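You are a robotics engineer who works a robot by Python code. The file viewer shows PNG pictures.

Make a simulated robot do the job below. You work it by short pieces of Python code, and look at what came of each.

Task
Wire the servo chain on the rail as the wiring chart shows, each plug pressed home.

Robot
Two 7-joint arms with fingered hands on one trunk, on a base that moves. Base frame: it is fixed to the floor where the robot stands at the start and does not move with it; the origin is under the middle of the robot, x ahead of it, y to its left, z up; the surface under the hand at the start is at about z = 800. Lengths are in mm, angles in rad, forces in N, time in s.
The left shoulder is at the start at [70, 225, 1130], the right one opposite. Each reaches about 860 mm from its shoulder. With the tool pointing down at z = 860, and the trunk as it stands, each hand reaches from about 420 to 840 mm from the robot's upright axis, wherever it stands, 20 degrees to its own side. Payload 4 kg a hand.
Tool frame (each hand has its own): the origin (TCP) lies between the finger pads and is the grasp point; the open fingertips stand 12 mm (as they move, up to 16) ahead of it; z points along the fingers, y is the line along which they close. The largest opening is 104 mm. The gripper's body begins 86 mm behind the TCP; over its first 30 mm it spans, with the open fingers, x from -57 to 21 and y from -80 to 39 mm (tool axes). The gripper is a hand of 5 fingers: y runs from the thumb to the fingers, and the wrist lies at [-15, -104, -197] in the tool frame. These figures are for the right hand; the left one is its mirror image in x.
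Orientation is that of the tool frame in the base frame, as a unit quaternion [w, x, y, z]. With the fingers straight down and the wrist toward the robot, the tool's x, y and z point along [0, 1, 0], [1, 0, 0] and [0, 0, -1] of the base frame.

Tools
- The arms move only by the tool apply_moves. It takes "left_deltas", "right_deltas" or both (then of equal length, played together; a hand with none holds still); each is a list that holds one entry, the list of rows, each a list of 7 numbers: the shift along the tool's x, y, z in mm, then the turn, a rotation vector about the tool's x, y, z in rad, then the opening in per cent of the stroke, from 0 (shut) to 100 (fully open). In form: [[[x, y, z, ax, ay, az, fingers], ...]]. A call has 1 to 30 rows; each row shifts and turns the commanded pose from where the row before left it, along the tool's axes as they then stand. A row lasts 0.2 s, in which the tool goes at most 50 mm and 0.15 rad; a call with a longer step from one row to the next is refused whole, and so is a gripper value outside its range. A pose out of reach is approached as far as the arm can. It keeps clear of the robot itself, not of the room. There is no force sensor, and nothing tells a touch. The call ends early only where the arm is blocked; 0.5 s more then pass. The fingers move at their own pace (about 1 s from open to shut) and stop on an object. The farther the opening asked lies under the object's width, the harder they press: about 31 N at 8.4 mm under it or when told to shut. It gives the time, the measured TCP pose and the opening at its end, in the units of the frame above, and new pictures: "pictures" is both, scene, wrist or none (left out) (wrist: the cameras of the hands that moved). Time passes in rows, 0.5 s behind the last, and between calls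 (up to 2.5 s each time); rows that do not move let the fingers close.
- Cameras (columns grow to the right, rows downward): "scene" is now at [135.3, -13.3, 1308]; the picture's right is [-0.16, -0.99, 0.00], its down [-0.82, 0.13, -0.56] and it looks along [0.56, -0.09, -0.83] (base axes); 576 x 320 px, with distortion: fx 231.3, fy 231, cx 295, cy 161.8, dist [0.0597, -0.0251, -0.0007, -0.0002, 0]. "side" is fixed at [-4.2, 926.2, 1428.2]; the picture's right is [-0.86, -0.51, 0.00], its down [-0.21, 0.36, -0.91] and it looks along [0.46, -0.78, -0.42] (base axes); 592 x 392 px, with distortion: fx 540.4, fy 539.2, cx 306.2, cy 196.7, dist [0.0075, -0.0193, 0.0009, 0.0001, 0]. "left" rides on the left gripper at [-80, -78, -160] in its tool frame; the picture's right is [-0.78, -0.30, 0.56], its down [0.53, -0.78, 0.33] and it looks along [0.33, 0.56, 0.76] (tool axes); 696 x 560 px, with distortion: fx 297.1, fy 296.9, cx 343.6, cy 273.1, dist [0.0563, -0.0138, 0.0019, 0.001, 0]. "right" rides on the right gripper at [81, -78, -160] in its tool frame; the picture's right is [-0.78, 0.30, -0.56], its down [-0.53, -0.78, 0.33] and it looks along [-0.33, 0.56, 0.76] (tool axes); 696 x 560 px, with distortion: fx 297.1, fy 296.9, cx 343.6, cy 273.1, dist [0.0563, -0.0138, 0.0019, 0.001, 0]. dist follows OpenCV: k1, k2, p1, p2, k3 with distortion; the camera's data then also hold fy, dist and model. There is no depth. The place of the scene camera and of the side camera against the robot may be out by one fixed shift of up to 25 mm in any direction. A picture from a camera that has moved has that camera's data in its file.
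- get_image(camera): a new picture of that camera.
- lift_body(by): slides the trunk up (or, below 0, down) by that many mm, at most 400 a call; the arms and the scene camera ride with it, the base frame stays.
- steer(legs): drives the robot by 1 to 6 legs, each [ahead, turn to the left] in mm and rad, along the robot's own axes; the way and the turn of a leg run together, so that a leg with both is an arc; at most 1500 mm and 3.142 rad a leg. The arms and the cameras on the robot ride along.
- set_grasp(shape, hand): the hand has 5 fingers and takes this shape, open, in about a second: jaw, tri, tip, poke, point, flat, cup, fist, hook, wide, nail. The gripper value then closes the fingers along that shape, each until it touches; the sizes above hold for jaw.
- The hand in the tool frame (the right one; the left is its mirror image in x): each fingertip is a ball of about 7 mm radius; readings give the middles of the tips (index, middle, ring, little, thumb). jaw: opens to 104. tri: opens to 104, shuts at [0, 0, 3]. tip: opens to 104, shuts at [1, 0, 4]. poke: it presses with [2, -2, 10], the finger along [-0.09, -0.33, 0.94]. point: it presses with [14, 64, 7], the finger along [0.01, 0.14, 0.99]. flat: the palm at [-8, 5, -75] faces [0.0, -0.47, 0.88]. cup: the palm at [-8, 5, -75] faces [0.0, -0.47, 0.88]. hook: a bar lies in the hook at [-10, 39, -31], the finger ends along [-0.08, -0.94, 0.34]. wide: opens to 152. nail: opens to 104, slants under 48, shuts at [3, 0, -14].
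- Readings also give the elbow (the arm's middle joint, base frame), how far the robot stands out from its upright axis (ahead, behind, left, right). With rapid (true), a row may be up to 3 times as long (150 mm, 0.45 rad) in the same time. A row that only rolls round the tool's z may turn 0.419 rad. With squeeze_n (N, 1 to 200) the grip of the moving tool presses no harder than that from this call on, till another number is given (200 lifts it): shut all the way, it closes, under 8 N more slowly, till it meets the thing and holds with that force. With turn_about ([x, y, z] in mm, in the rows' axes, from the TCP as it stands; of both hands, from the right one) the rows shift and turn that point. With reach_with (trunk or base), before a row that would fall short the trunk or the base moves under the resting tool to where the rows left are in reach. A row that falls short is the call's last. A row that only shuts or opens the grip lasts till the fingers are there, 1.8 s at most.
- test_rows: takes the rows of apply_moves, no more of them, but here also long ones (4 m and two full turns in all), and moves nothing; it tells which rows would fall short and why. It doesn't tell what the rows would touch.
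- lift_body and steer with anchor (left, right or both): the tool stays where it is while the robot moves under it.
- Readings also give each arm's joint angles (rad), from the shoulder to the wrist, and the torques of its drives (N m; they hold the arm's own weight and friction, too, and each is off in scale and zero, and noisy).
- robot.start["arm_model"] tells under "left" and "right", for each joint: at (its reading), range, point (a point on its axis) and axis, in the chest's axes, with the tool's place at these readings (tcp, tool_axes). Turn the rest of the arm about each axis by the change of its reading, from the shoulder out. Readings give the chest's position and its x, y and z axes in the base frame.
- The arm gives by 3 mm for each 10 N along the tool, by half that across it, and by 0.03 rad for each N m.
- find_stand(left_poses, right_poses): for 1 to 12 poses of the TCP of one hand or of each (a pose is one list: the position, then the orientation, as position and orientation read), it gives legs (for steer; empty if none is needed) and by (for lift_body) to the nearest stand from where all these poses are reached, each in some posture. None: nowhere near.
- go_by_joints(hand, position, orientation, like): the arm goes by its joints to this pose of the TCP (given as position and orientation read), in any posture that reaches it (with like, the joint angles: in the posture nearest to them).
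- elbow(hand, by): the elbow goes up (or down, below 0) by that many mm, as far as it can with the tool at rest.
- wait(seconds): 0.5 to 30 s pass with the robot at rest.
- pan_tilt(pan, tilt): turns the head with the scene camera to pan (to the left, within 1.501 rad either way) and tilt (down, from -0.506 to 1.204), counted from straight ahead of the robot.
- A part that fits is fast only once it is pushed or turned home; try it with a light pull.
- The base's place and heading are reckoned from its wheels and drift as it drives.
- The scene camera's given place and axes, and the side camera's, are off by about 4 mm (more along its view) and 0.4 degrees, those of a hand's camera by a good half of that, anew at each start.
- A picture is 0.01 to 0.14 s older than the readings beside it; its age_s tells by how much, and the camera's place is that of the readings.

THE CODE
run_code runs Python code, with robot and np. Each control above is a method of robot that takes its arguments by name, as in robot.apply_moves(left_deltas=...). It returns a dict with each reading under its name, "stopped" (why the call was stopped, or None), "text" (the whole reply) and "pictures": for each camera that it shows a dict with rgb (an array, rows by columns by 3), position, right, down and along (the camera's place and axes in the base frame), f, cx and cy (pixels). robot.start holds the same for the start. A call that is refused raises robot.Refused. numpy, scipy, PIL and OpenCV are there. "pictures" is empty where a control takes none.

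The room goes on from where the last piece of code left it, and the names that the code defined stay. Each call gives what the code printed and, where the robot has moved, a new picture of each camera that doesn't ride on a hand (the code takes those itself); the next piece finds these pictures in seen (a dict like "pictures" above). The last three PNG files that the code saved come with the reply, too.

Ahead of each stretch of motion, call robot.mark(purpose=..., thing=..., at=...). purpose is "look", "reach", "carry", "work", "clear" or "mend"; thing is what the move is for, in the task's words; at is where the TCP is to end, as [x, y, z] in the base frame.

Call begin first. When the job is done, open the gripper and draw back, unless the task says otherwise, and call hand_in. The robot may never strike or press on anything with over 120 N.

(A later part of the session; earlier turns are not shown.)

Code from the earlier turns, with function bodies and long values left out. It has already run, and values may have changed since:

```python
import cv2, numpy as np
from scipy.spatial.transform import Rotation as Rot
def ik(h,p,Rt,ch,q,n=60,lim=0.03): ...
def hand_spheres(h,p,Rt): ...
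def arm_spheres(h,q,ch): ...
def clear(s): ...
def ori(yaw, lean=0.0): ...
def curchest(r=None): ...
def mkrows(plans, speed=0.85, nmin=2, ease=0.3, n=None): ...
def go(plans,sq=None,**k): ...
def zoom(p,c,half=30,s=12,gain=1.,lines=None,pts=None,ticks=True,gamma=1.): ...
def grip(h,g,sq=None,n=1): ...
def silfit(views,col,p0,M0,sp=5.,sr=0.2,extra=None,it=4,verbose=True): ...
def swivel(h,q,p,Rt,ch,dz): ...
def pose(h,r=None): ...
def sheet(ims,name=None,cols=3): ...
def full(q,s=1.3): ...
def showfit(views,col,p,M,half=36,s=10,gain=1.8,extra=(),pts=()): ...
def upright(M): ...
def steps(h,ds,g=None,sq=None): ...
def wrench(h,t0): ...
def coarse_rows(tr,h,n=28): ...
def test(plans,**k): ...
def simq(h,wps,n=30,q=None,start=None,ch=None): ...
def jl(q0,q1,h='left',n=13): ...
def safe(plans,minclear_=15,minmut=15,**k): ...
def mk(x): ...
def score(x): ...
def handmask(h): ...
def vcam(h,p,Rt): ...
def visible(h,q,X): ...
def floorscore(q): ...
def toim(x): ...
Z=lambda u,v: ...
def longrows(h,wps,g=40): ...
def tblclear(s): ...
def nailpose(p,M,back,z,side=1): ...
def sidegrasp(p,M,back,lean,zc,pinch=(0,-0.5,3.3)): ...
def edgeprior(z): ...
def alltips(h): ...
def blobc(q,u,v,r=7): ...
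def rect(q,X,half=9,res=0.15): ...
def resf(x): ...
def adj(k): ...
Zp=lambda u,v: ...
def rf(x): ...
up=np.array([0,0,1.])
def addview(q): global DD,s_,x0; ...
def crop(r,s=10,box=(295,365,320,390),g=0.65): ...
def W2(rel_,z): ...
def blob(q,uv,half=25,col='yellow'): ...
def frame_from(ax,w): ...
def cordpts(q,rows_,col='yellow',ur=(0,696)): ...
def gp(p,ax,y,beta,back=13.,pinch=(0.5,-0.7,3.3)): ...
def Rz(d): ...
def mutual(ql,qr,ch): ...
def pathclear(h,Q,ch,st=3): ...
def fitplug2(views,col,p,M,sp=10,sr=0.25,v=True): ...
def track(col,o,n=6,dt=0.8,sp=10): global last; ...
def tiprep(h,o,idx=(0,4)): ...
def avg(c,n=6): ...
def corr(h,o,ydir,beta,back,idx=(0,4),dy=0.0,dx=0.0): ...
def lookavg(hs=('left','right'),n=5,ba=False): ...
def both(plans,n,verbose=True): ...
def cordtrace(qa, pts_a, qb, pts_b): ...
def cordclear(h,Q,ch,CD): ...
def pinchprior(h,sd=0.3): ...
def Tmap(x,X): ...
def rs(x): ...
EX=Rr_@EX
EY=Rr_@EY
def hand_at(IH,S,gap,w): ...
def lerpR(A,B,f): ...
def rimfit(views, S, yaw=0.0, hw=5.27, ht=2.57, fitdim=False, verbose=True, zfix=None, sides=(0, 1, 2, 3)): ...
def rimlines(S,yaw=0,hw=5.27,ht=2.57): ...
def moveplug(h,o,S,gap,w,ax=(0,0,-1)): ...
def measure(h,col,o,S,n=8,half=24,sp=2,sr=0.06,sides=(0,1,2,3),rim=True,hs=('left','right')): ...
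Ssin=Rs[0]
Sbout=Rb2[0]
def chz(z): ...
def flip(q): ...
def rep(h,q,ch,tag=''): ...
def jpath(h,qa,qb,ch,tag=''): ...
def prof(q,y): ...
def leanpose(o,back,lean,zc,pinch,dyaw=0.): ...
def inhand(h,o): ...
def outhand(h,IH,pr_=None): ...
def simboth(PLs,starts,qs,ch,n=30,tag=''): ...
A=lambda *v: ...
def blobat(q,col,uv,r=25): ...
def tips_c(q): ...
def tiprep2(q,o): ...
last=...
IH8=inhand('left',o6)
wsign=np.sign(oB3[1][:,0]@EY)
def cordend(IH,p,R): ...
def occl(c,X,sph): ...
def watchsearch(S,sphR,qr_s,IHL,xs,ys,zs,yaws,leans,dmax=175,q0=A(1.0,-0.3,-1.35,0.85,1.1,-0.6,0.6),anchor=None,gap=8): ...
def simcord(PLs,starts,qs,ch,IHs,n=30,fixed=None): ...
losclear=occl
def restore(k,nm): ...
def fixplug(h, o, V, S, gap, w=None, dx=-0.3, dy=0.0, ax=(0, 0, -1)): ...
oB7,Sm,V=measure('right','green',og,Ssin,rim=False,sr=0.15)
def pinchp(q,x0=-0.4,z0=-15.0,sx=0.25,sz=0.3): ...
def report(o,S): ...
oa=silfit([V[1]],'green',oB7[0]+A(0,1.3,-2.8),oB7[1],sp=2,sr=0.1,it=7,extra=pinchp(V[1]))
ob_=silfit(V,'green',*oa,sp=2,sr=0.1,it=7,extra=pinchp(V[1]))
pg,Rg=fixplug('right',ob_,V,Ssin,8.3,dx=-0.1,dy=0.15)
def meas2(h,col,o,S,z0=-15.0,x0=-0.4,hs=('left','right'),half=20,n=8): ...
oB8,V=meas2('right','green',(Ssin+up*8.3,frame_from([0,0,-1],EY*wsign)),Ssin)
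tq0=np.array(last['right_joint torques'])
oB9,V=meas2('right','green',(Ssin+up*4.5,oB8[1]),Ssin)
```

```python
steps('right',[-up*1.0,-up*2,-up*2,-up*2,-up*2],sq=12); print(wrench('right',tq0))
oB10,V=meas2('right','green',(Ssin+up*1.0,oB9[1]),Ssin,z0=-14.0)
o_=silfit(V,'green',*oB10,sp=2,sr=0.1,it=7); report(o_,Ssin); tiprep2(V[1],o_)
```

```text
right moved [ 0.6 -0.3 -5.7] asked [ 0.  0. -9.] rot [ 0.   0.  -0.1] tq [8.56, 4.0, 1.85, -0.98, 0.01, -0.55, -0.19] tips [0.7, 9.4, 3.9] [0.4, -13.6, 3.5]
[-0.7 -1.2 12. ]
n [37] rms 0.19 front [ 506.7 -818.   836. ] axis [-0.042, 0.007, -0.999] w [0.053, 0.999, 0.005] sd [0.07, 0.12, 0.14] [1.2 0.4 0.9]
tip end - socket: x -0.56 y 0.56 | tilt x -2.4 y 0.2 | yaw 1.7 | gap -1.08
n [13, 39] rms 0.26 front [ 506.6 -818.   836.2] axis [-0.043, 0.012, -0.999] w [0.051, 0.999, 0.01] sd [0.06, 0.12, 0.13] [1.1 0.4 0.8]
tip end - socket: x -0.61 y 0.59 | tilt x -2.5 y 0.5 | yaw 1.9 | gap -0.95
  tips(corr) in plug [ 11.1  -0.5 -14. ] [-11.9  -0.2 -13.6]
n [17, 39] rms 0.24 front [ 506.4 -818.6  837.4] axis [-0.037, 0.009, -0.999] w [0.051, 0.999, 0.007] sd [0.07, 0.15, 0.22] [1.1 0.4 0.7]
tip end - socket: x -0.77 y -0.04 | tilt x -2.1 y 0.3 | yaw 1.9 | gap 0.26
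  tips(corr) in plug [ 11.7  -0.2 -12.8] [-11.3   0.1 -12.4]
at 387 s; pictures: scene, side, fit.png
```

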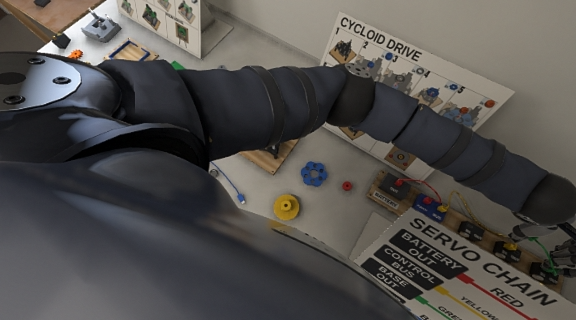

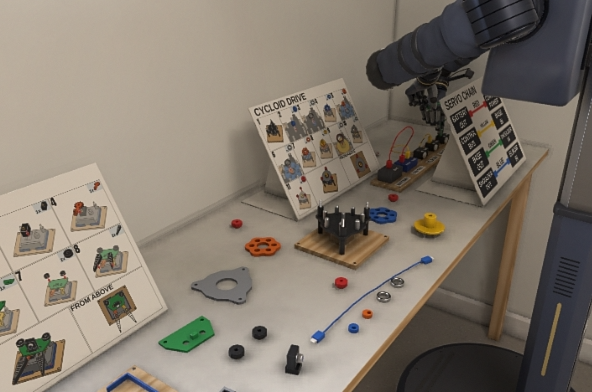

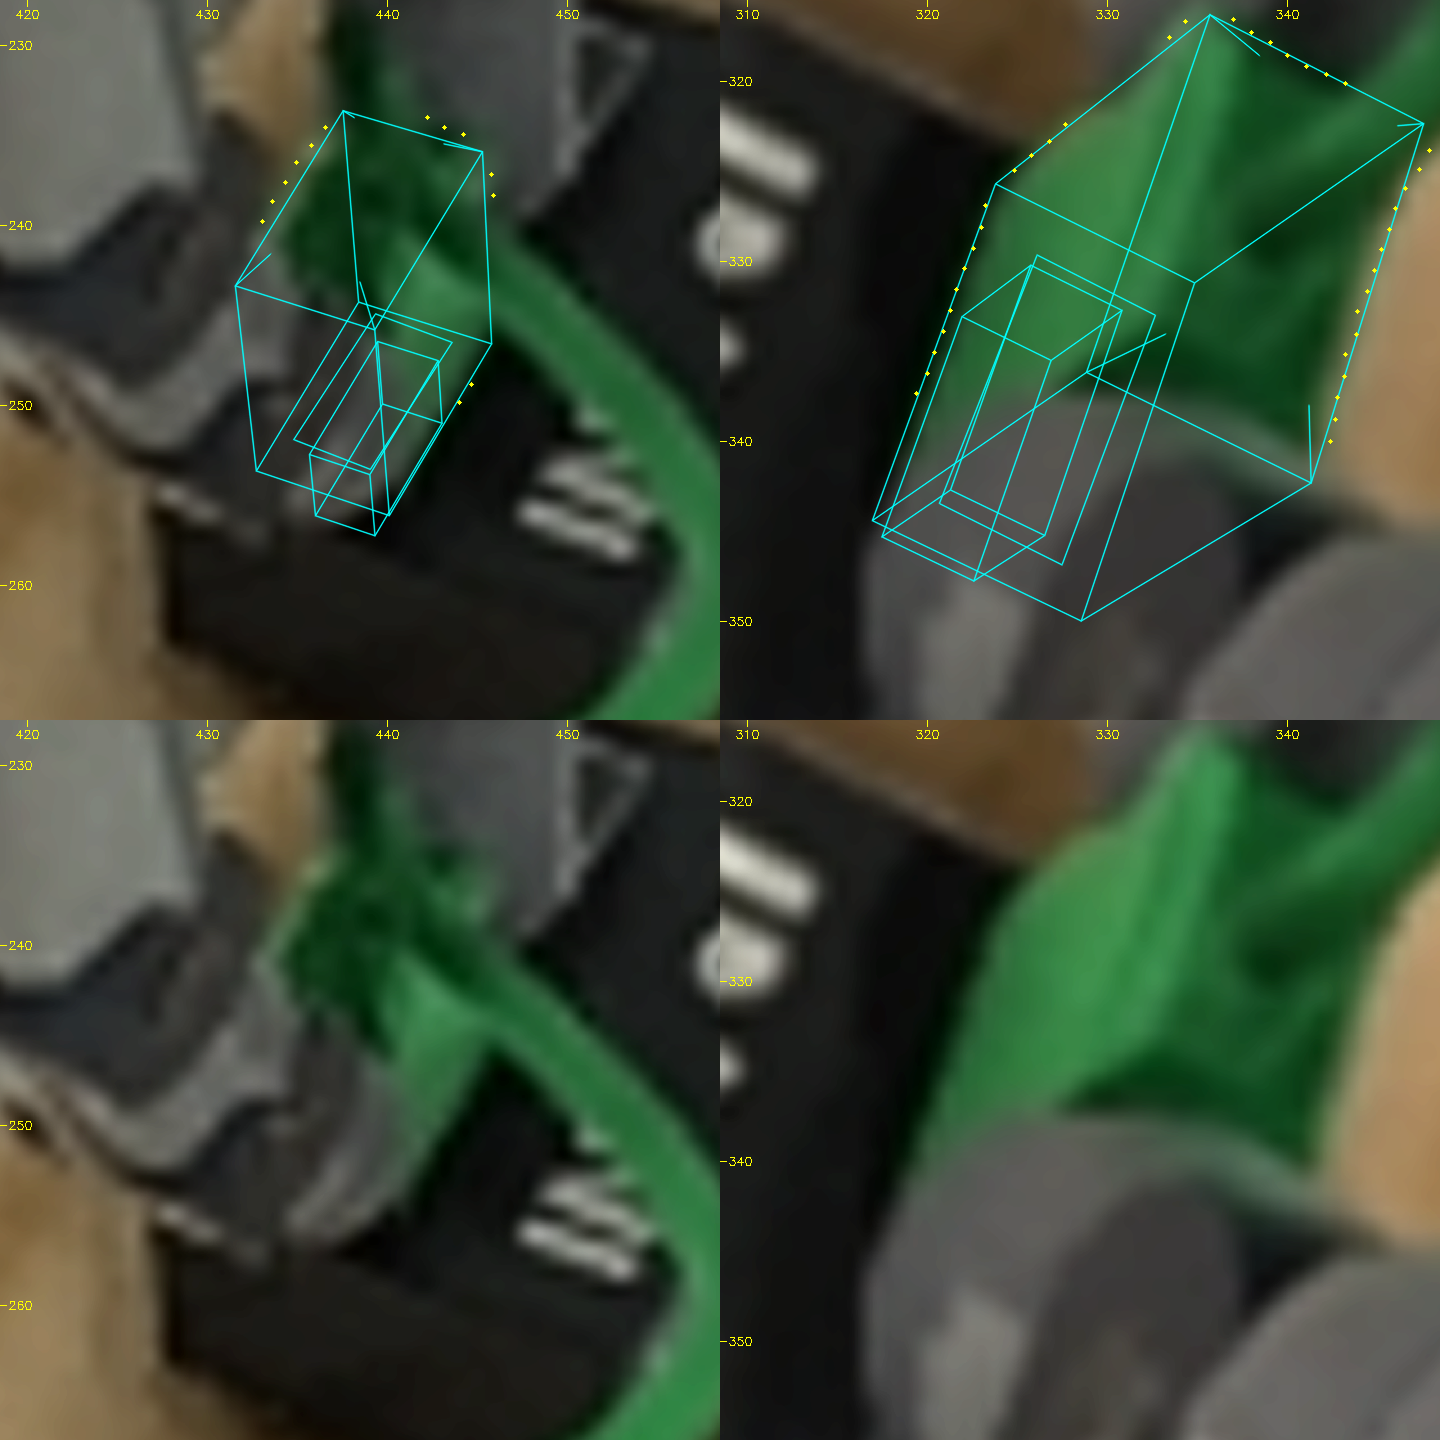

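```python
steps('right',[-up*1.8-EX*0.7,-up*1.7]); print(wrench('right',tq0))
V=lookavg(n=8,ba=True)
o_=silfit(V,'green',*o_,sp=2,sr=0.1,it=7); report(o_,Ssin); tiprep2(V[1],o_)
def seatfit(q,col,S,o):
    # own camera only, with the plug's tip held on the socket's axis: gives the gap
    def ex(p,M):
        d=p+M[:,2]*3-S; return np.array([(d@EX+0.4)/0.15,(d@EY)/0.15])
    r=silfit([q],col,o[0],o[1],sp=2,sr=0.1,it=7,extra=ex,verbose=False); report(r,S); return r
seatfit(V[1],'green',Ssin,o_)
sheet(showfit(V,'green',*o_,half=20,s=18,gain=2.0,extra=rimlines(Ssin)),'fit.png',cols=2)
```

```text
right moved [-0.8  3.2 -1.3] asked [-0.7  0.1 -3.5] rot [ 0.  -0.2  0.1] tq [6.64, 3.79, 0.65, -0.91, -0.39, -1.05, -0.28] tips [0.7, 9.4, 3.9] [0.4, -13.6, 3.5]
[ 0.  -0.9 16.8]
n [13, 37] rms 0.23 front [ 506.3 -818.3  837.4] axis [-0.029, 0.015, -0.999] w [0.07, 0.997, 0.013] sd [0.09, 0.16, 0.23] [1.2 0.4 0.8]
tip end - socket: x -0.80 y 0.26 | tilt x -1.7 y 0.7 | yaw 0.8 | gap 0.26
  tips(corr) in plug [ 11.9  -0.5 -11. ] [-11.1   0.3 -10.6]
tip end - socket: x -0.55 y -0.02 | tilt x -1.3 y -0.5 | yaw 2.1 | gap 0.14
at 388 s; pictures: scene, side, fit.png
```

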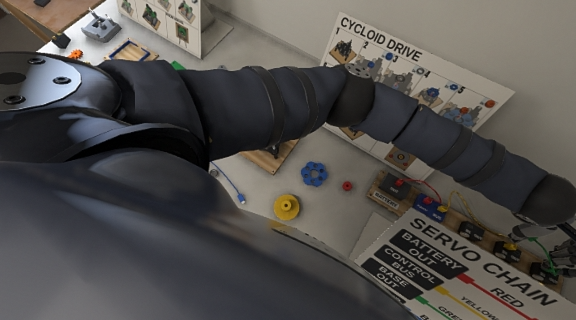

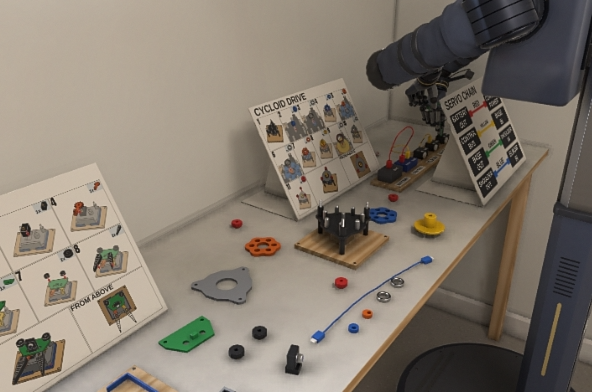

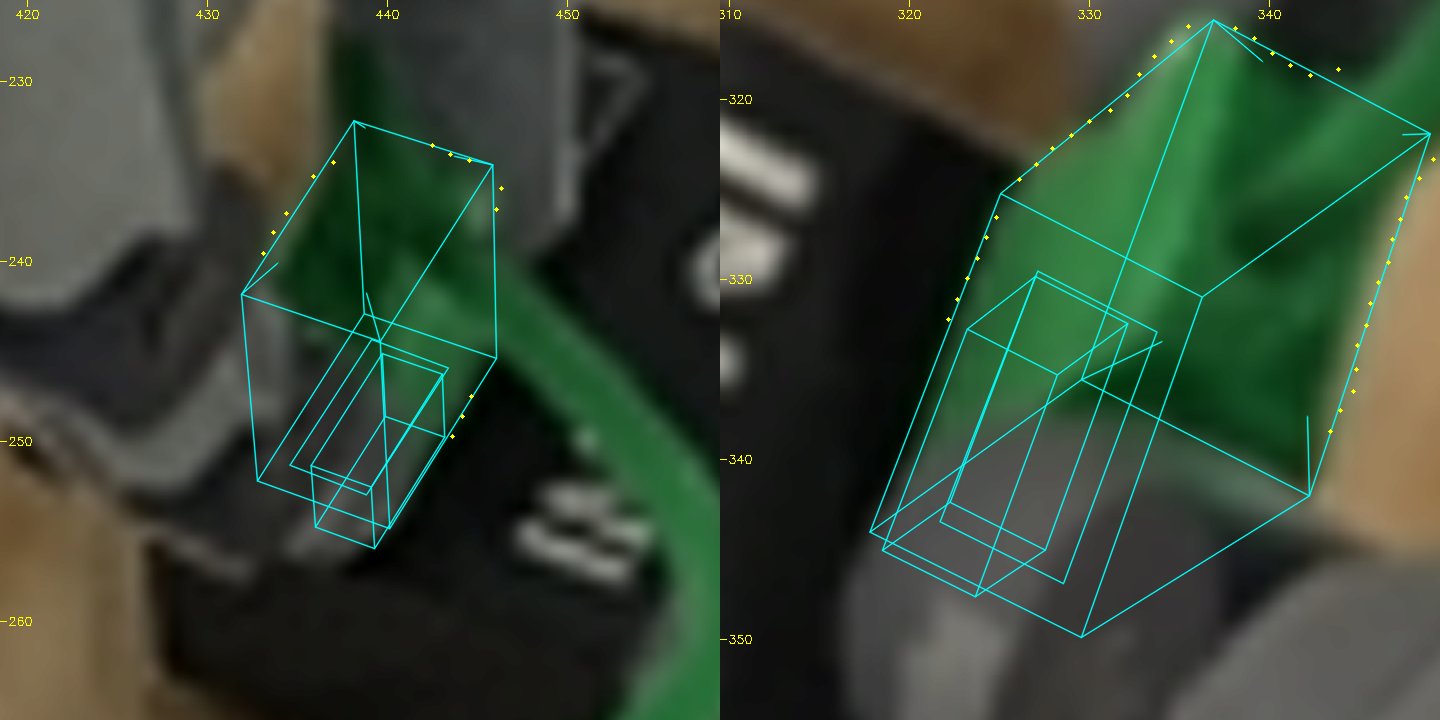

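```python
steps('right',[up*3,up*3,up*3,up*2.2]); print(wrench('right',tq0))
V=lookavg(n=8,ba=True)
o_=silfit(V,'green',*o_,sp=2,sr=0.1,it=7); report(o_,Ssin); tiprep2(V[1],o_); seatfit(V[1],'green',Ssin,o_)
oA=silfit([V[0]],'green',*outhand('left',IH8),sp=2,sr=0.25,it=6); tiprep2(V[0],oA); IH9=inhand('left',oA); print(IH9[0],np.degrees(Rot.from_matrix(IH9[1]@IH8[1].T).as_rotvec()))
sheet(showfit(V,'green',*o_,half=20,s=18,gain=2.0,extra=rimlines(Ssin)),'fit.png',cols=2)
```

```text
right moved [-0.6 -3.1  2.3] asked [ 0.   0.  11.2] rot [-0.   0.3  0.2] tq [13.51, 7.89, 3.6, -2.01, 0.41, 0.92, 0.09] tips [0.7, 9.4, 3.9] [0.4, -13.6, 3.5]
[ 1.   1.7 -3.7]
n [8, 37] rms 0.2 front [ 506.2 -818.9  838.1] axis [-0.011, 0.005, -1.0] w [0.023, 1.0, 0.005] sd [0.08, 0.17, 0.25] [1.2 0.4 0.8]
tip end - socket: x -0.71 y -0.42 | tilt x -0.7 y 0.3 | yaw 3.4 | gap 0.96
  tips(corr) in plug [ 11.9  -0.3 -12.7] [-11.1  -0.6 -12.2]
tip end - socket: x -0.51 y 0.02 | tilt x -0.7 y 0.2 | yaw 3.6 | gap 0.15
n [46] rms 0.16 front [ 510.7 -662.   964. ] axis [0.586, 0.695, -0.416] w [-0.746, 0.663, 0.057] sd [0.4, 0.17, 0.85] [1.7 1.1 0.6]
  tips(corr) in plug [-10.6   3.4  -8.9] [14.1  3.2 -9.4]
[  4.9  -0.5 -10.2] [ 0.6 -2.6 -0.3]
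at 389 s; pictures: scene, side, fit.png
```

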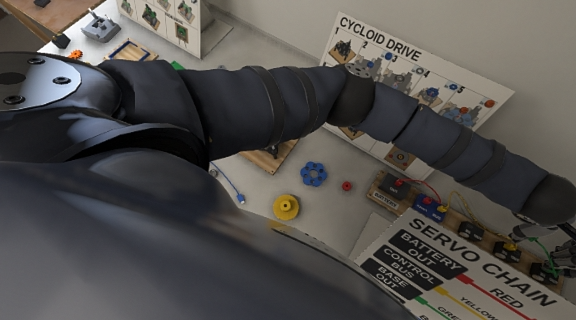

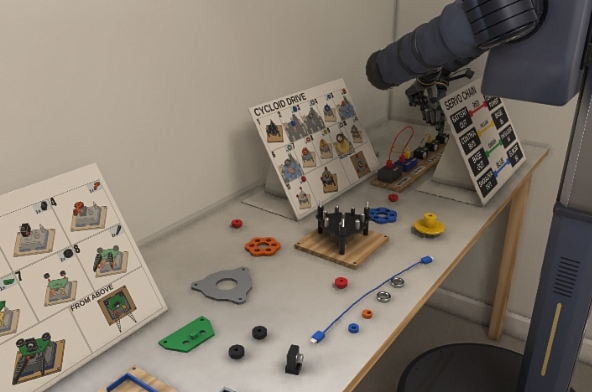

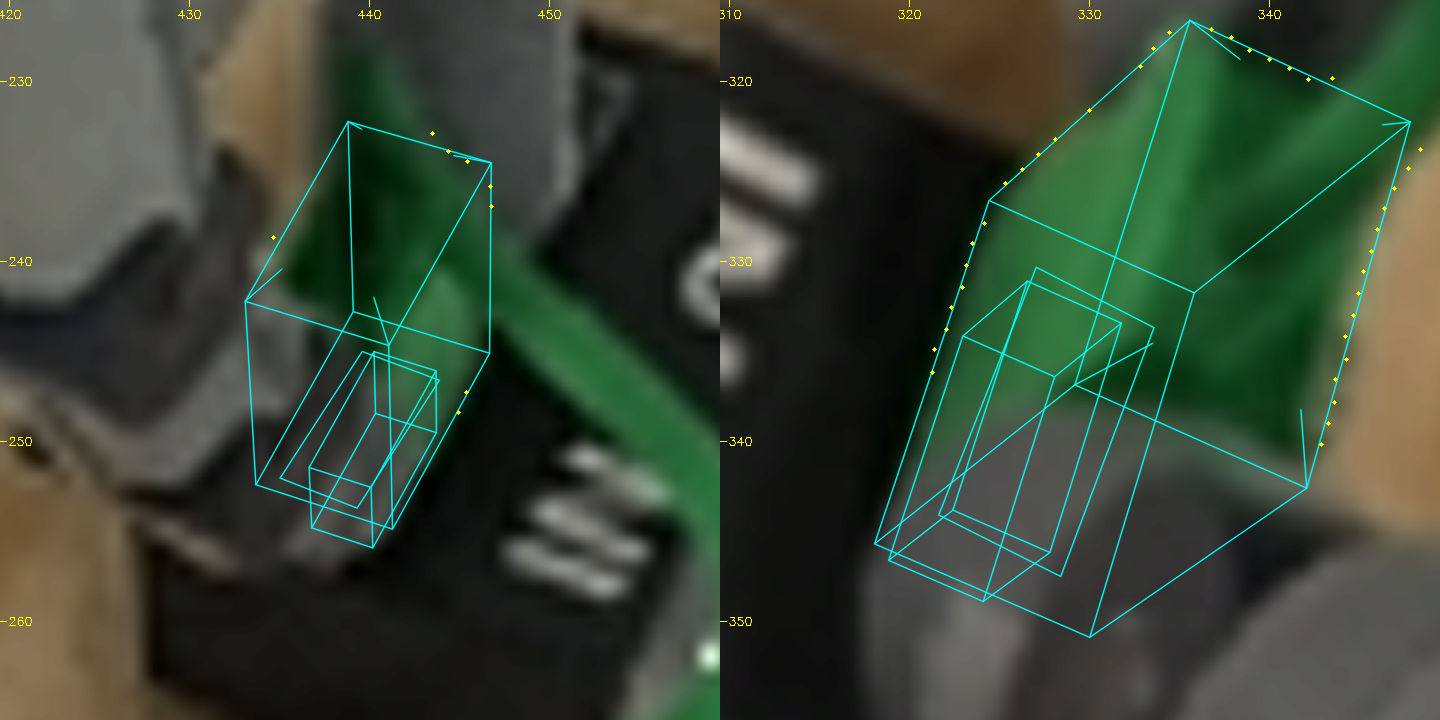

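```python
ch0=curchest(); ql0=np.array(last['left_joint angles']); qr0=np.array(last['right_joint angles'])
Bj=Ssin+up*38
def rgrasp(oA,Rl,beta,back=16.5):
    t=oA[1][:,1]; y=t*np.sign(t@(-Rl[:,2]))   # fingers on the left hand's side
    return gp(oA[0],oA[1][:,2],y,beta,back=back)
def hosearch(IH,Bj,ch,xs,ys,zs,yaws,leans,betas=(8,),dmax=170,j2min=-0.28):
    res=[]
    for x in xs:
     for y in ys:
      for z in zs:
       for yaw in yaws:
        for lean in leans:
            p=A(x,y,z);R=ori(yaw,lean); ce=cordend(IH,p,R); d=np.linalg.norm(ce-Bj)
            if d>dmax: continue
            w=p+R@A(15,-104,-197)
            if w[1]<-560: continue
            q,e=ik('left',p,R,ch,ql0,30,0.0)
            if e>1e-3: continue
            if q[1]<j2min:
                q=swivel('left',q,p,R,ch,-40)
                if q[1]<j2min: continue
            c=min(clear(arm_spheres('left',q,ch)).values())
            if c<20: continue
            oA_=outhand('left',IH,(p,R))
            for b in betas:
                pg,Rg=rgrasp(oA_,R,b); q2,e2=ik('right',pg,Rg,ch,qr0,30,0.0)
                if e2>1e-3: continue
                c2=clear(arm_spheres('right',q2,ch)); k=min(c2,key=c2.get); loc=Rg.T@(Bj-ce)
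                if c2[k]>15: res.append(dict(p=(x,y,z),yaw=yaw,lean=lean,b=b,d=round(d),cl=round(c),cr=(round(c2[k]),k),dirB=loc.round().tolist(),ql=np.round(q,2).tolist(),qr=np.round(q2,2).tolist()))
    return res
res=hosearch(IH9,Bj,ch0,(520,550,580,610),(-680,-700,-720),(920,950,980),(-40,-25,-10,5),(35,50,65,80))
print(len(res))
res.sort(key=lambda r:-min(r['cl'],r['cr'][0],50)-0.2*r['dirB'][0]-0.2*r['lean'])
for r in res[:25]: print(r)
```

```text
9
{'p': (580, -700, 950), 'yaw': -10, 'lean': 50, 'b': 8, 'd': 169, 'cl': 43, 'cr': (43, 'chart'), 'dirB': [33.0, -165.0, 17.0], 'ql': [0.8, -0.28, -1.38, 1.02, 0.21, -0.54, 1.72], 'qr': [0.96, 1.24, -1.55, 1.28, -0.12, 1.1, 0.98]}
{'p': (550, -700, 950), 'yaw': -10, 'lean': 65, 'b': 8, 'd': 167, 'cl': 32, 'cr': (23, 'chart'), 'dirB': [11.0, -154.0, 63.0], 'ql': [0.59, -0.24, -1.25, 1.07, 0.04, -0.3, 1.77], 'qr': [1.12, 1.38, -1.66, 1.58, -0.44, 0.84, 1.21]}
{'p': (550, -700, 920), 'yaw': -10, 'lean': 65, 'b': 8, 'd': 149, 'cl': 33, 'cr': (22, 'chart'), 'dirB': [7.0, -144.0, 34.0], 'ql': [0.55, -0.27, -1.22, 0.95, 0.01, -0.21, 1.75], 'qr': [1.04, 1.33, -1.65, 1.51, -0.39, 0.83, 1.12]}
{'p': (580, -680, 920), 'yaw': -10, 'lean': 50, 'b': 8, 'd': 166, 'cl': 48, 'cr': (21, 'chart'), 'dirB': [23.0, -164.0, -18.0], 'ql': [0.75, -0.23, -1.39, 1.03, 0.17, -0.49, 1.73], 'qr': [0.89, 1.19, -1.53, 1.27, -0.11, 1.05, 0.92]}
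{'p': (550, -700, 920), 'yaw': -10, 'lean': 50, 'b': 8, 'd': 140, 'cl': 21, 'cr': (19, 'chart'), 'dirB': [3.0, -140.0, 0.0], 'ql': [0.71, -0.28, -1.4, 1.03, 0.07, -0.53, 1.79], 'qr': [0.87, 1.26, -1.55, 1.3, -0.07, 1.09, 0.87]}
{'p': (550, -680, 920), 'yaw': -10, 'lean': 65, 'b': 8, 'd': 165, 'cl': 46, 'cr': (16, 'chart'), 'dirB': [0.0, -162.0, 29.0], 'ql': [0.55, -0.19, -1.24, 1.05, 0.01, -0.23, 1.77], 'qr': [1.04, 1.32, -1.66, 1.57, -0.41, 0.77, 1.15]}
{'p': (550, -700, 950), 'yaw': -10, 'lean': 50, 'b': 8, 'd': 159, 'cl': 24, 'cr': (18, 'chart'), 'dirB': [5.0, -157.0, 25.0], 'ql': [0.75, -0.26, -1.4, 1.12, 0.12, -0.61, 1.79], 'qr': [0.93, 1.32, -1.57, 1.38, -0.1, 1.07, 0.93]}
{'p': (580, -700, 950), 'yaw': -25, 'lean': 50, 'b': 8, 'd': 169, 'cl': 83, 'cr': (17, 'chart'), 'dirB': [-3.0, -168.0, 18.0], 'ql': [0.96, -0.28, -1.53, 0.87, 1.03, -0.33, 1.05], 'qr': [0.87, 1.36, -1.52, 1.51, 0.08, 0.78, 0.89]}
{'p': (520, -700, 950), 'yaw': -25, 'lean': 80, 'b': 8, 'd': 168, 'cl': 71, 'cr': (18, 'chart'), 'dirB': [-41.0, -122.0, 107.0], 'ql': [0.93, -0.26, -1.92, 0.83, 1.07, 0.37, 1.56], 'qr': [1.28, 1.5, -1.81, 1.93, -1.14, 0.5, 2.01]}
at 389 s; pictures: none, as the robot has not moved
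```

```python
res=hosearch(IH9,Bj,ch0,(555,565,575,585),(-695,-705,-715),(915,930),(-20,-14,-8),(52,60,68),betas=(0,),dmax=160,j2min=-0.285)
res.sort(key=lambda r:-min(r['cl'],r['cr'][0],45)-0.2*r['dirB'][0]+0.2*r['d'])
for r in res[:12]: print(r)
for r in res[:5]:
    t=robot.test_rows(left_deltas=[longrows('left',[(A(*r['p']),ori(r['yaw'],r['lean']))],0)])['text'].split('\n')[0]; print(r['p'],r['yaw'],r['lean'],t[:150])
```

```text
{'p': (575, -705, 930), 'yaw': -14, 'lean': 60, 'b': 0, 'd': 157, 'cl': 51, 'cr': (54, 'chart'), 'dirB': [19.0, -153.0, 31.0], 'ql': [0.74, -0.28, -1.36, 0.87, 0.38, -0.22, 1.55], 'qr': [1.05, 1.22, -1.62, 1.3, -0.32, 1.02, 1.21]}
{'p': (565, -705, 930), 'yaw': -14, 'lean': 60, 'b': 0, 'd': 153, 'cl': 45, 'cr': (47, 'chart'), 'dirB': [9.0, -149.0, 32.0], 'ql': [0.71, -0.27, -1.35, 0.91, 0.32, -0.25, 1.59], 'qr': [1.04, 1.25, -1.62, 1.34, -0.31, 1.01, 1.2]}
{'p': (575, -695, 915), 'yaw': -14, 'lean': 60, 'b': 0, 'd': 156, 'cl': 57, 'cr': (44, 'chart'), 'dirB': [15.0, -155.0, 14.0], 'ql': [0.72, -0.26, -1.37, 0.86, 0.38, -0.19, 1.56], 'qr': [1.02, 1.2, -1.61, 1.3, -0.31, 0.99, 1.19]}
{'p': (565, -705, 930), 'yaw': -14, 'lean': 68, 'b': 0, 'd': 157, 'cl': 53, 'cr': (53, 'chart'), 'dirB': [9.0, -148.0, 52.0], 'ql': [0.69, -0.27, -1.35, 0.84, 0.39, -0.06, 1.57], 'qr': [1.14, 1.27, -1.68, 1.43, -0.5, 0.91, 1.37]}
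{'p': (565, -695, 915), 'yaw': -14, 'lean': 68, 'b': 0, 'd': 157, 'cl': 60, 'cr': (51, 'chart'), 'dirB': [6.0, -153.0, 35.0], 'ql': [0.68, -0.26, -1.37, 0.82, 0.4, -0.02, 1.58], 'qr': [1.11, 1.24, -1.68, 1.43, -0.49, 0.87, 1.35]}
{'p': (575, -695, 915), 'yaw': -8, 'lean': 60, 'b': 0, 'd': 156, 'cl': 40, 'cr': (52, 'chart'), 'dirB': [30.0, -153.0, 15.0], 'ql': [0.62, -0.28, -1.25, 0.92, 0.01, -0.29, 1.77], 'qr': [1.04, 1.15, -1.63, 1.22, -0.35, 1.11, 1.16]}
{'p': (555, -705, 930), 'yaw': -14, 'lean': 68, 'b': 0, 'd': 154, 'cl': 48, 'cr': (44, 'chart'), 'dirB': [0.0, -144.0, 52.0], 'ql': [0.65, -0.27, -1.32, 0.88, 0.32, -0.09, 1.6], 'qr': [1.13, 1.29, -1.69, 1.47, -0.5, 0.9, 1.36]}
{'p': (565, -695, 915), 'yaw': -8, 'lean': 68, 'b': 0, 'd': 157, 'cl': 39, 'cr': (61, 'chart'), 'dirB': [20.0, -151.0, 35.0], 'ql': [0.52, -0.28, -1.15, 0.89, -0.03, -0.12, 1.75], 'qr': [1.12, 1.2, -1.69, 1.37, -0.51, 0.98, 1.3]}
{'p': (565, -695, 915), 'yaw': -14, 'lean': 60, 'b': 0, 'd': 152, 'cl': 52, 'cr': (40, 'chart'), 'dirB': [6.0, -151.0, 15.0], 'ql': [0.69, -0.25, -1.35, 0.91, 0.31, -0.22, 1.59], 'qr': [1.01, 1.22, -1.62, 1.33, -0.3, 0.98, 1.17]}
{'p': (555, -705, 915), 'yaw': -14, 'lean': 60, 'b': 0, 'd': 141, 'cl': 41, 'cr': (39, 'chart'), 'dirB': [0.0, -139.0, 20.0], 'ql': [0.67, -0.28, -1.34, 0.89, 0.26, -0.23, 1.61], 'qr': [1.0, 1.25, -1.62, 1.33, -0.29, 1.0, 1.15]}
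{'p': (555, -695, 915), 'yaw': -14, 'lean': 68, 'b': 0, 'd': 153, 'cl': 55, 'cr': (41, 'chart'), 'dirB': [-3.0, -149.0, 35.0], 'ql': [0.64, -0.25, -1.33, 0.87, 0.32, -0.05, 1.6], 'qr': [1.1, 1.27, -1.69, 1.47, -0.49, 0.86, 1.34]}
{'p': (565, -695, 915), 'yaw': -8, 'lean': 60, 'b': 0, 'd': 152, 'cl': 35, 'cr': (48, 'chart'), 'dirB': [20.0, -150.0, 16.0], 'ql': [0.59, -0.27, -1.25, 0.96, -0.03, -0.31, 1.8], 'qr': [1.04, 1.17, -1.63, 1.25, -0.34, 1.1, 1.16]}
Traceback (most recent call last):
  File "code232", line 6, in <module>
    t=robot.test_rows(left_deltas=[longrows('left',[(A(*r['p']),ori(r['yaw'],r['lean']))],0)])['text'].split('\n')[0]; print(r['p'],r['yaw'],r['lean'],t[:150])
      ~~~~~~~~~~~~~~~^^^^^^^^^^^^^^^^^^^^^^^^^^^^^^^^^^^^^^^^^^^^^^^^^^^^^^^^^^^^^^^^^^^^^^^^^
Refused: a row must be a list of 7 entries
at 389 s; pictures: none, as the robot has not moved
```

```python
def rtest(plans,**k):
    rows,tr=mkrows(plans,**k); return robot.test_rows(**{h+'_deltas':[coarse_rows(tr,h)] for h in rows})['text'].split('\n')[0]
for p_,yw,ln in (((575,-705,930),-14,60),((565,-705,930),-14,60),((565,-695,915),-14,60),((560,-700,925),-16,58),((555,-695,925),-18,55),((560,-690,925),-18,60),((550,-690,925),-20,60)):
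    print(p_,yw,ln,rtest({'left':[(A(*p_),ori(yw,ln),0)]})[:170])
```

```text
(575, -705, 930) -14 60 left hand would fall short: row 8 (row 8: the arm would meet the robot's body; short by 4.0 mm and 0.035 rad; another posture of the arm reaches the last pose; with reach
(565, -705, 930) -14 60 left hand would fall short: row 8 (row 8: the arm would meet the robot's body; short by 4.0 mm and 0.035 rad; another posture of the arm reaches the last pose; with reach
(565, -695, 915) -14 60 every row is in reach
(560, -700, 925) -16 58 every row is in reach
(555, -695, 925) -18 55 every row is in reach
(560, -690, 925) -18 60 every row is in reach
(550, -690, 925) -20 60 every row is in reach
at 389 s; pictures: scene, side
```

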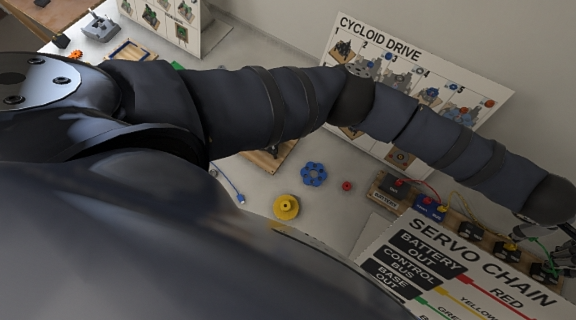

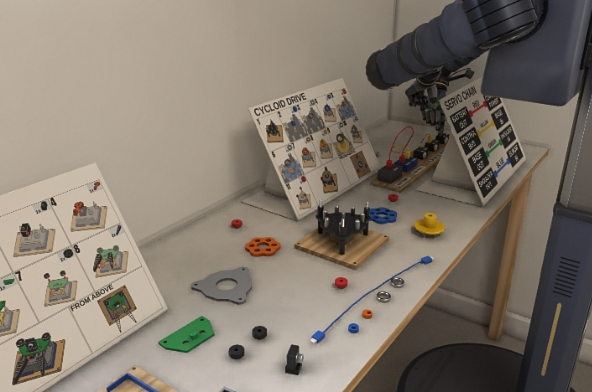

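```python
st={h:pose(h) for h in ('left','right')}; qs={h:np.array(last[h+'_joint angles']) for h in st}
LP=(A(562,-696,918),ori(-15,58)); oA_=outhand('left',IH9,LP); pgA,RgA=rgrasp(oA_,LP[1],0)
print(oA_[0],oA_[1].round(2).tolist(),pgA,RgA.round(2).tolist())
pr,Rr=st['right']
pre=pgA-RgA[:,0]*42-RgA[:,2]*22-RgA[:,1]*8
P4={'left':[(A(512,-670,955),ori(-34,22),0),(A(540,-685,935),ori(-23,42),0),(LP[0],LP[1],0)],
    'right':[(pr+A(3,0,38),Rr,24),(A(565,-790,935),lerpR(Rr,RgA,0.5),26),(pre,RgA,26)]}
s,q=simcord(P4,st,qs,ch0,{'left':IH9},n=24,fixed=Bj)
s,q=simcord({'right':[(pgA,RgA,26)]},s,q,ch0,{'left':IH9},n=8,fixed=Bj)
IHrA=(RgA.T@(oA_[0]-pgA),RgA.T@oA_[1]); print(IHrA[0],IHrA[1].round(2).tolist())
for sg in (1,-1):
    hb,Rb=hand_at(IHrA,Sbout,12,EY*sg); print(sg,hb,Rb[:,1].round(2))
sgA=1 if hand_at(IHrA,Sbout,12,EY)[1][0,1]<0 else -1
hb,Rb=hand_at(IHrA,Sbout,12,EY*sgA)
P5={'left':[(LP[0]-LP[1][:,2]*45,LP[1],30),(A(520,-620,985),ori(-25,45),30),(A(500,-620,985),ori(-35,30),30)],
    'right':[(pgA+A(-3,-12,3),RgA,0),(A(545,-745,925),ori(125,0),0),(hb+up*10,Rb,0)]}
s,q=simcord(P5,s,q,ch0,{'right':IHrA},n=30,fixed=Bj)
vc=vcam('left',*s['left']); print(vc['position']-Sbout,visible('left',vc,Sbout),losclear(vc['position'],Sbout+up*3,hand_spheres('right',hb,Rb)))
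```

```text
[ 565.4 -685.2  919.2] [[-0.92, 0.36, 0.15], [0.39, 0.82, 0.42], [0.03, 0.44, -0.9]] [ 563.2 -693.1  937.3] [[-0.92, 0.36, 0.15], [0.39, 0.82, 0.42], [0.03, 0.44, -0.9]]
ikerr 0.0002 mutual [98, 91, 87, 83, 77, 72, 68, 65, 59, 48, 35, 21] 
 cord [168, 167, 166, 164, 162, 159, 156, 154, 153, 152, 151, 151] 151
   left (48, 'chart', 20) mg 0.10 [0.7, -0.25, -1.35, 0.93, 0.37, -0.27, 1.5]
   right (37, 'wallR', 13) mg 0.56 [1.05, 1.16, -1.61, 1.13, -0.27, 1.13, 1.18]
ikerr 0.0000 mutual [16, 5, 0, 3] 
 cord [151, 151, 151, 151] 151
   right (37, 'chart', 7) mg 0.87 [0.99, 1.24, -1.62, 1.33, -0.25, 0.99, 1.14]
[ 0.5 -0.7 19.8] [[1.0, -0.0, 0.0], [0.0, 1.0, 0.0], [-0.0, 0.0, 1.0]]
1 [ 512.8 -754.2  868.9] [ 1.  -0.1 -0. ]
-1 [ 511.5 -753.1  868.9] [-1.   0.1 -0. ]
ikerr 0.0002 mutual [3, 19, 34, 46, 53, 57, 63, 68, 63, 57, 54, 53, 54, 56, 61] 
 cord [151, 142, 135, 129, 124, 119, 115, 110, 106, 102, 96, 89, 82, 76, 71] 69
   left (49, 'chart', 0) mg 0.15 [1.04, -0.06, -1.55, 1.52, 0.67, -0.86, 1.29]
   right (37, 'chart', 0) mg 0.42 [1.28, 0.9, -1.91, 1.27, -1.36, 1.59, 0.32]
[-65.6 191.8 326.3] [ True] -6.404985489684938
at 389 s; pictures: none, as the robot has not moved
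```

```python
robot.mark(purpose='clear',thing='green plug in SHOULDER IN',at=[512,-817,895])
steps('right',[-up*2]); grip('right',24)
pr,Rr=pose('right')
P4['right'][0]=(pr+A(3,0,38),Rr,24)
robot.mark(purpose='reach',thing='green cable, second plug',at=[float(v) for v in pgA])
ok=safe(P4,speed=0.5,minmut=10)
V=lookavg(n=6,ba=True); oA1=silfit(V,'green',*outhand('left',IH9),sp=3,sr=0.2,it=7); tiprep2(V[0],oA1); IH10=inhand('left',oA1); print(IH10[0],np.degrees(Rot.from_matrix(IH10[1]@IH9[1].T).as_rotvec()),last['left_opening'])
sheet(showfit(V,'green',*oA1,half=30,s=12,gain=1.9)+[zoom(q_,oA1[0],half=60,s=6,gain=2.0) for q_ in V],'a.png',cols=2)
sheet([full(V[0],1.1),full(V[1],1.1)],'b.png',cols=2)
```

```text
right moved [ 0.1  0.  -0.2] asked [ 0.  0. -2.] rot [ 0.  -0.  -0.1] tq [13.04, 7.08, 3.86, -2.16, 0.35, 0.66, -0.03] tips [0.7, 9.4, 3.9] [0.4, -13.6, 3.5]
right opening 27.5 [0.0, 21.0, 3.8] [-0.5, -20.9, 2.9] [507.5, -817.3, 854.2]
rows 16 ikerr 0.0001 mutual 16
  left clear (48, 'chart', 12) low 893 q [0.7, -0.25, -1.35, 0.93, 0.37, -0.27, 1.5] elbow [ 421.1 -211.2 1081.8]
  right clear (37, 'wallR', 9) low 842 q [1.05, 1.16, -1.6, 1.13, -0.27, 1.14, 1.18] elbow [ 283.8 -843.8 1244. ]
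left err [-0.2 -0.8  1.8] [-0.2, -0.1, 0.1]
right err [-0.7  1.  -1.4] [0.08, 0.22, 0.1]
left [561.4, -696.4, 919.7] open 10.9 q [0.763, -0.243, -1.456, 0.941, 0.243, -0.255, 1.761] elb [434.0, -204.7, 1089.9]
right [596.9, -724.5, 952.7] open 24.0 q [1.035, 1.161, -1.573, 1.126, -0.29, 1.145, 1.197] elb [282.2, -842.5, 1244.2]
n [49, 39] rms 0.25 front [ 564.1 -686.   921. ] axis [0.141, 0.403, -0.904] w [-0.907, 0.419, 0.045] sd [0.05, 0.05, 0.07] [0.5 0.5 0.7]
  tips(corr) in plug [-10.9   3.1  -8.2] [13.7  1.8 -8.7]
[ 4.7 -1.5 -9.9] [ 2.4 -0.8  0.2] 10.9
at 396 s; pictures: scene, side, a.png, b.png
```

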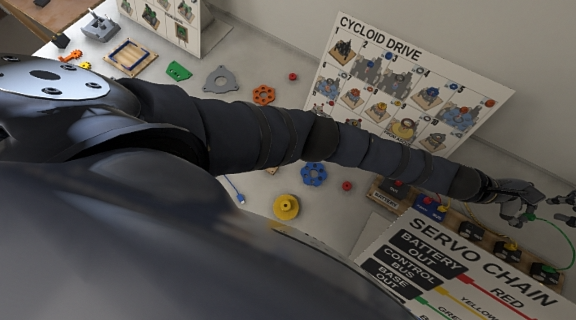

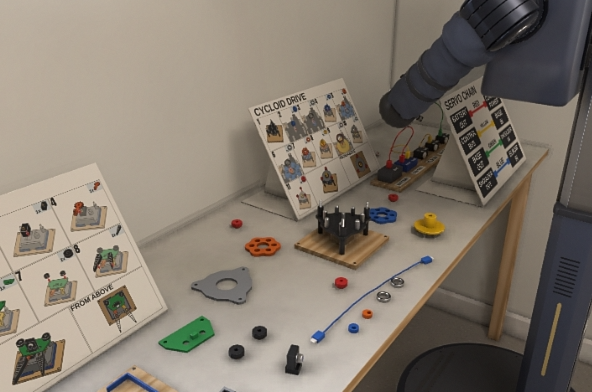

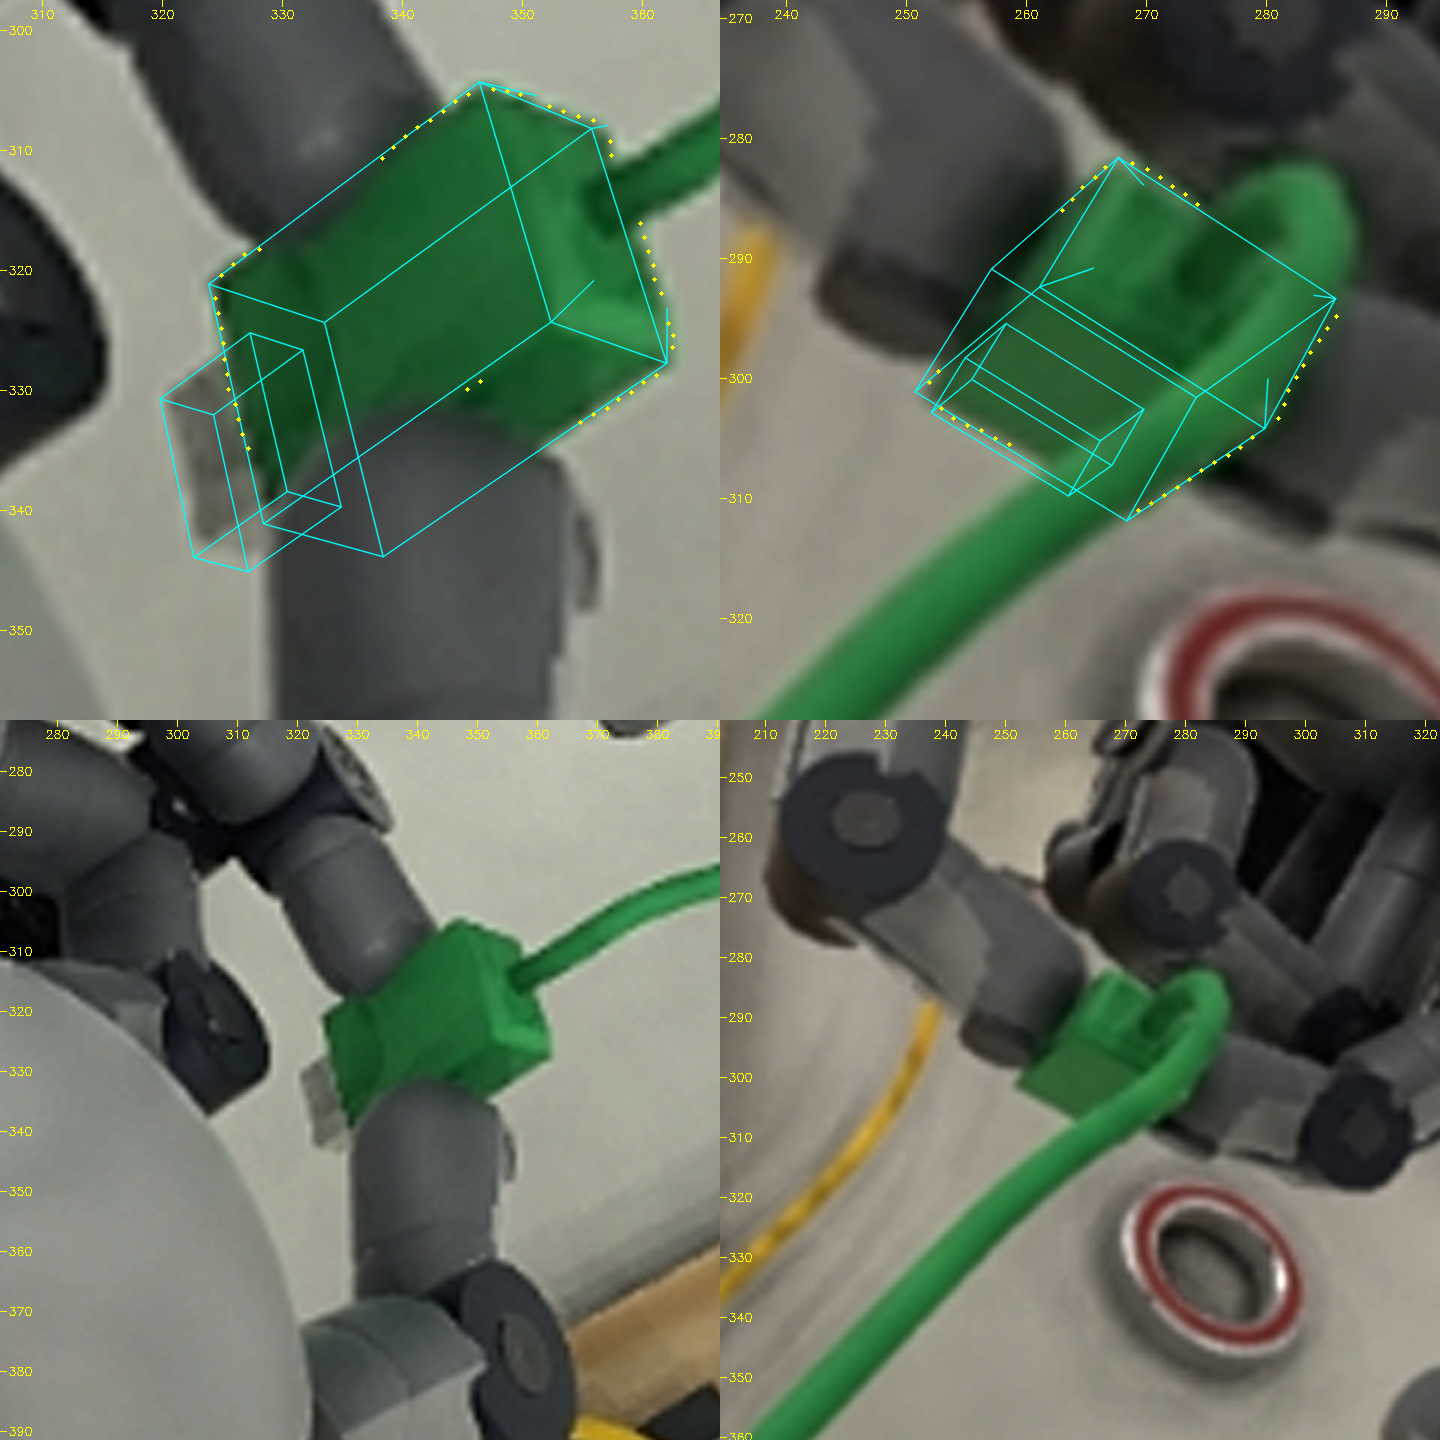

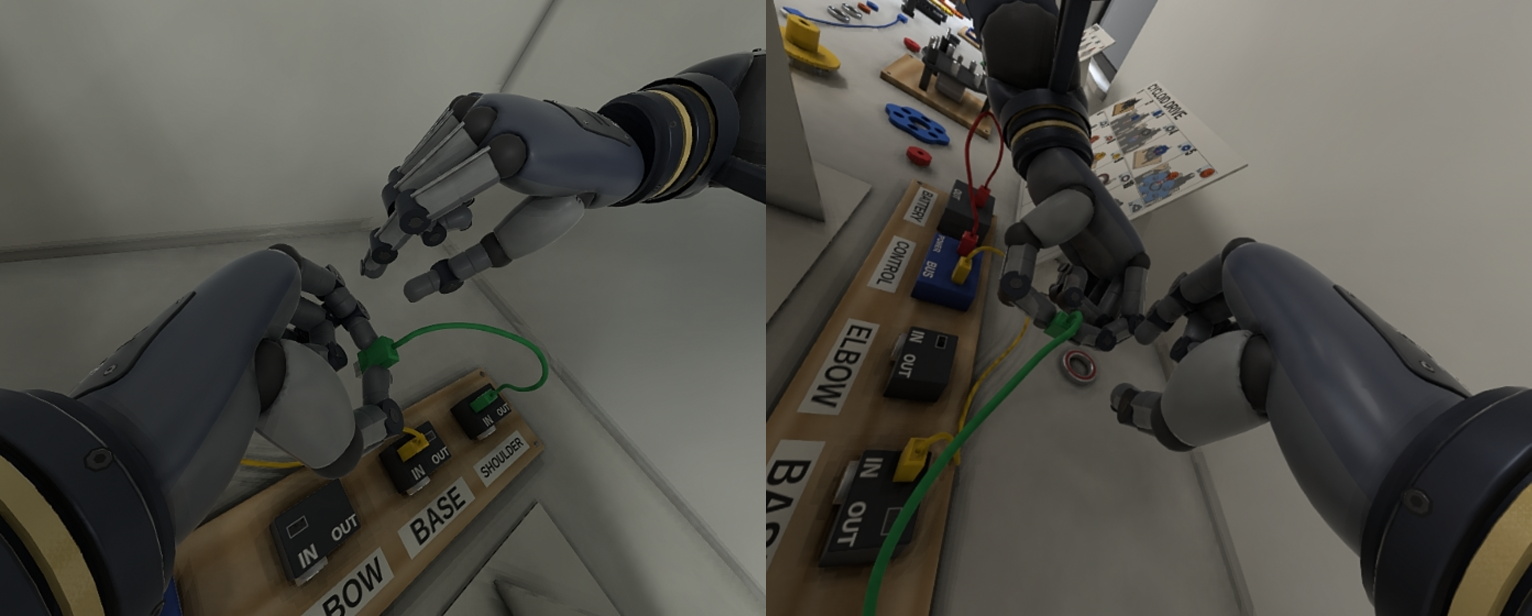

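```python
pa=np.array([(393,343),(410,333),(430,327),(450,325),(475,327),(500,333),(525,345),(543,363),(541,383),(520,390),(503,387)])/1.1
pb=(np.array([(1069,322),(1076,316),(1078,322),(1070,334),(1050,348),(1020,374),(990,404),(960,438),(930,475),(900,520),(880,570),(870,612)])-[766,0])/1.1
CD=cordtrace(V[0],pa[:8],V[1],pb)
pgA,RgA=rgrasp(oA1,pose('left')[1],0)
print(((CD-pgA)@RgA).round(0))
print('left tips in right grasp frame',[((t-pgA)@RgA).round(1).tolist() for t in tips_c(V[0])])
print('right now',((pose('right')[0]-pgA)@RgA).round(1))
```

```text
[[ -0.  -0.  -4.]
 [ -1.  -3. -14.]
 [ -0.  -9. -23.]
 [  2. -14. -32.]
 [  7. -20. -41.]
 [  9. -36. -47.]
 [ 15. -52. -52.]
 [ 20. -75. -51.]]
left tips in right grasp frame [[-10.4, 2.4, 11.6], [7.5, 43.2, 18.0], [11.8, 51.6, 34.6], [13.0, 58.6, 45.4], [14.2, 1.1, 11.1]]
right now [-42.3  -6.7 -18.1]
at 396 s; pictures: none, as the robot has not moved
```

```python
pgA,RgA=rgrasp(oA1,pose('left')[1],-3)
PL={'right':[(pgA+RgA@A(-14,-1,-17),RgA,23),(pgA+RgA@A(-0.5,0,-7),RgA,22)]}
test(PL,speed=0.2)
go(PL,speed=0.2,sq=7)
V=lookavg(n=6,ba=True); oA2=silfit(V,'green',*oA1,sp=3,sr=0.2,it=7); tiprep2(V[0],oA2); tiprep2(V[1],oA2); IH11=inhand('left',oA2); print(IH11[0],np.degrees(Rot.from_matrix(IH11[1]@IH10[1].T).as_rotvec()),last['left_opening'])
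sheet(showfit(V,'green',*oA2,half=30,s=12,gain=1.9)+[zoom(q_,oA2[0],half=60,s=6,gain=2.0) for q_ in V],'a.png',cols=2)
```

```text
rows 6 ikerr 0.0001 mutual 6
  right clear (43, 'chart', 6) low 929 q [1.01, 1.25, -1.6, 1.33, -0.3, 1.02, 1.25] elbow [ 258.  -852.6 1249.6]
every row is in reach
right err [ 0.3 -0.5  0.3] [-0.15, 0.03, -0.05]
right [562.3, -696.7, 946.6] open 21.9 q [1.038, 1.243, -1.637, 1.326, -0.283, 1.019, 1.241] elb [259.2, -853.8, 1250.4]
n [39, 34] rms 0.3 front [ 564.3 -686.7  920.9] axis [0.16, 0.36, -0.919] w [-0.937, 0.347, -0.028] sd [0.06, 0.05, 0.07] [0.5 0.6 0.7]
  tips(corr) in plug [-11.1   1.8  -7.7] [13.4  3.1 -9.1]
  tips(corr) in plug [ -4.9  19.1 -23.9] [ -0.8 -18.8 -23.4]
[ 4.5 -1.1 -9.8] [-6.  -2.2  1.1] 10.9
at 397 s; pictures: scene, side, a.png
```

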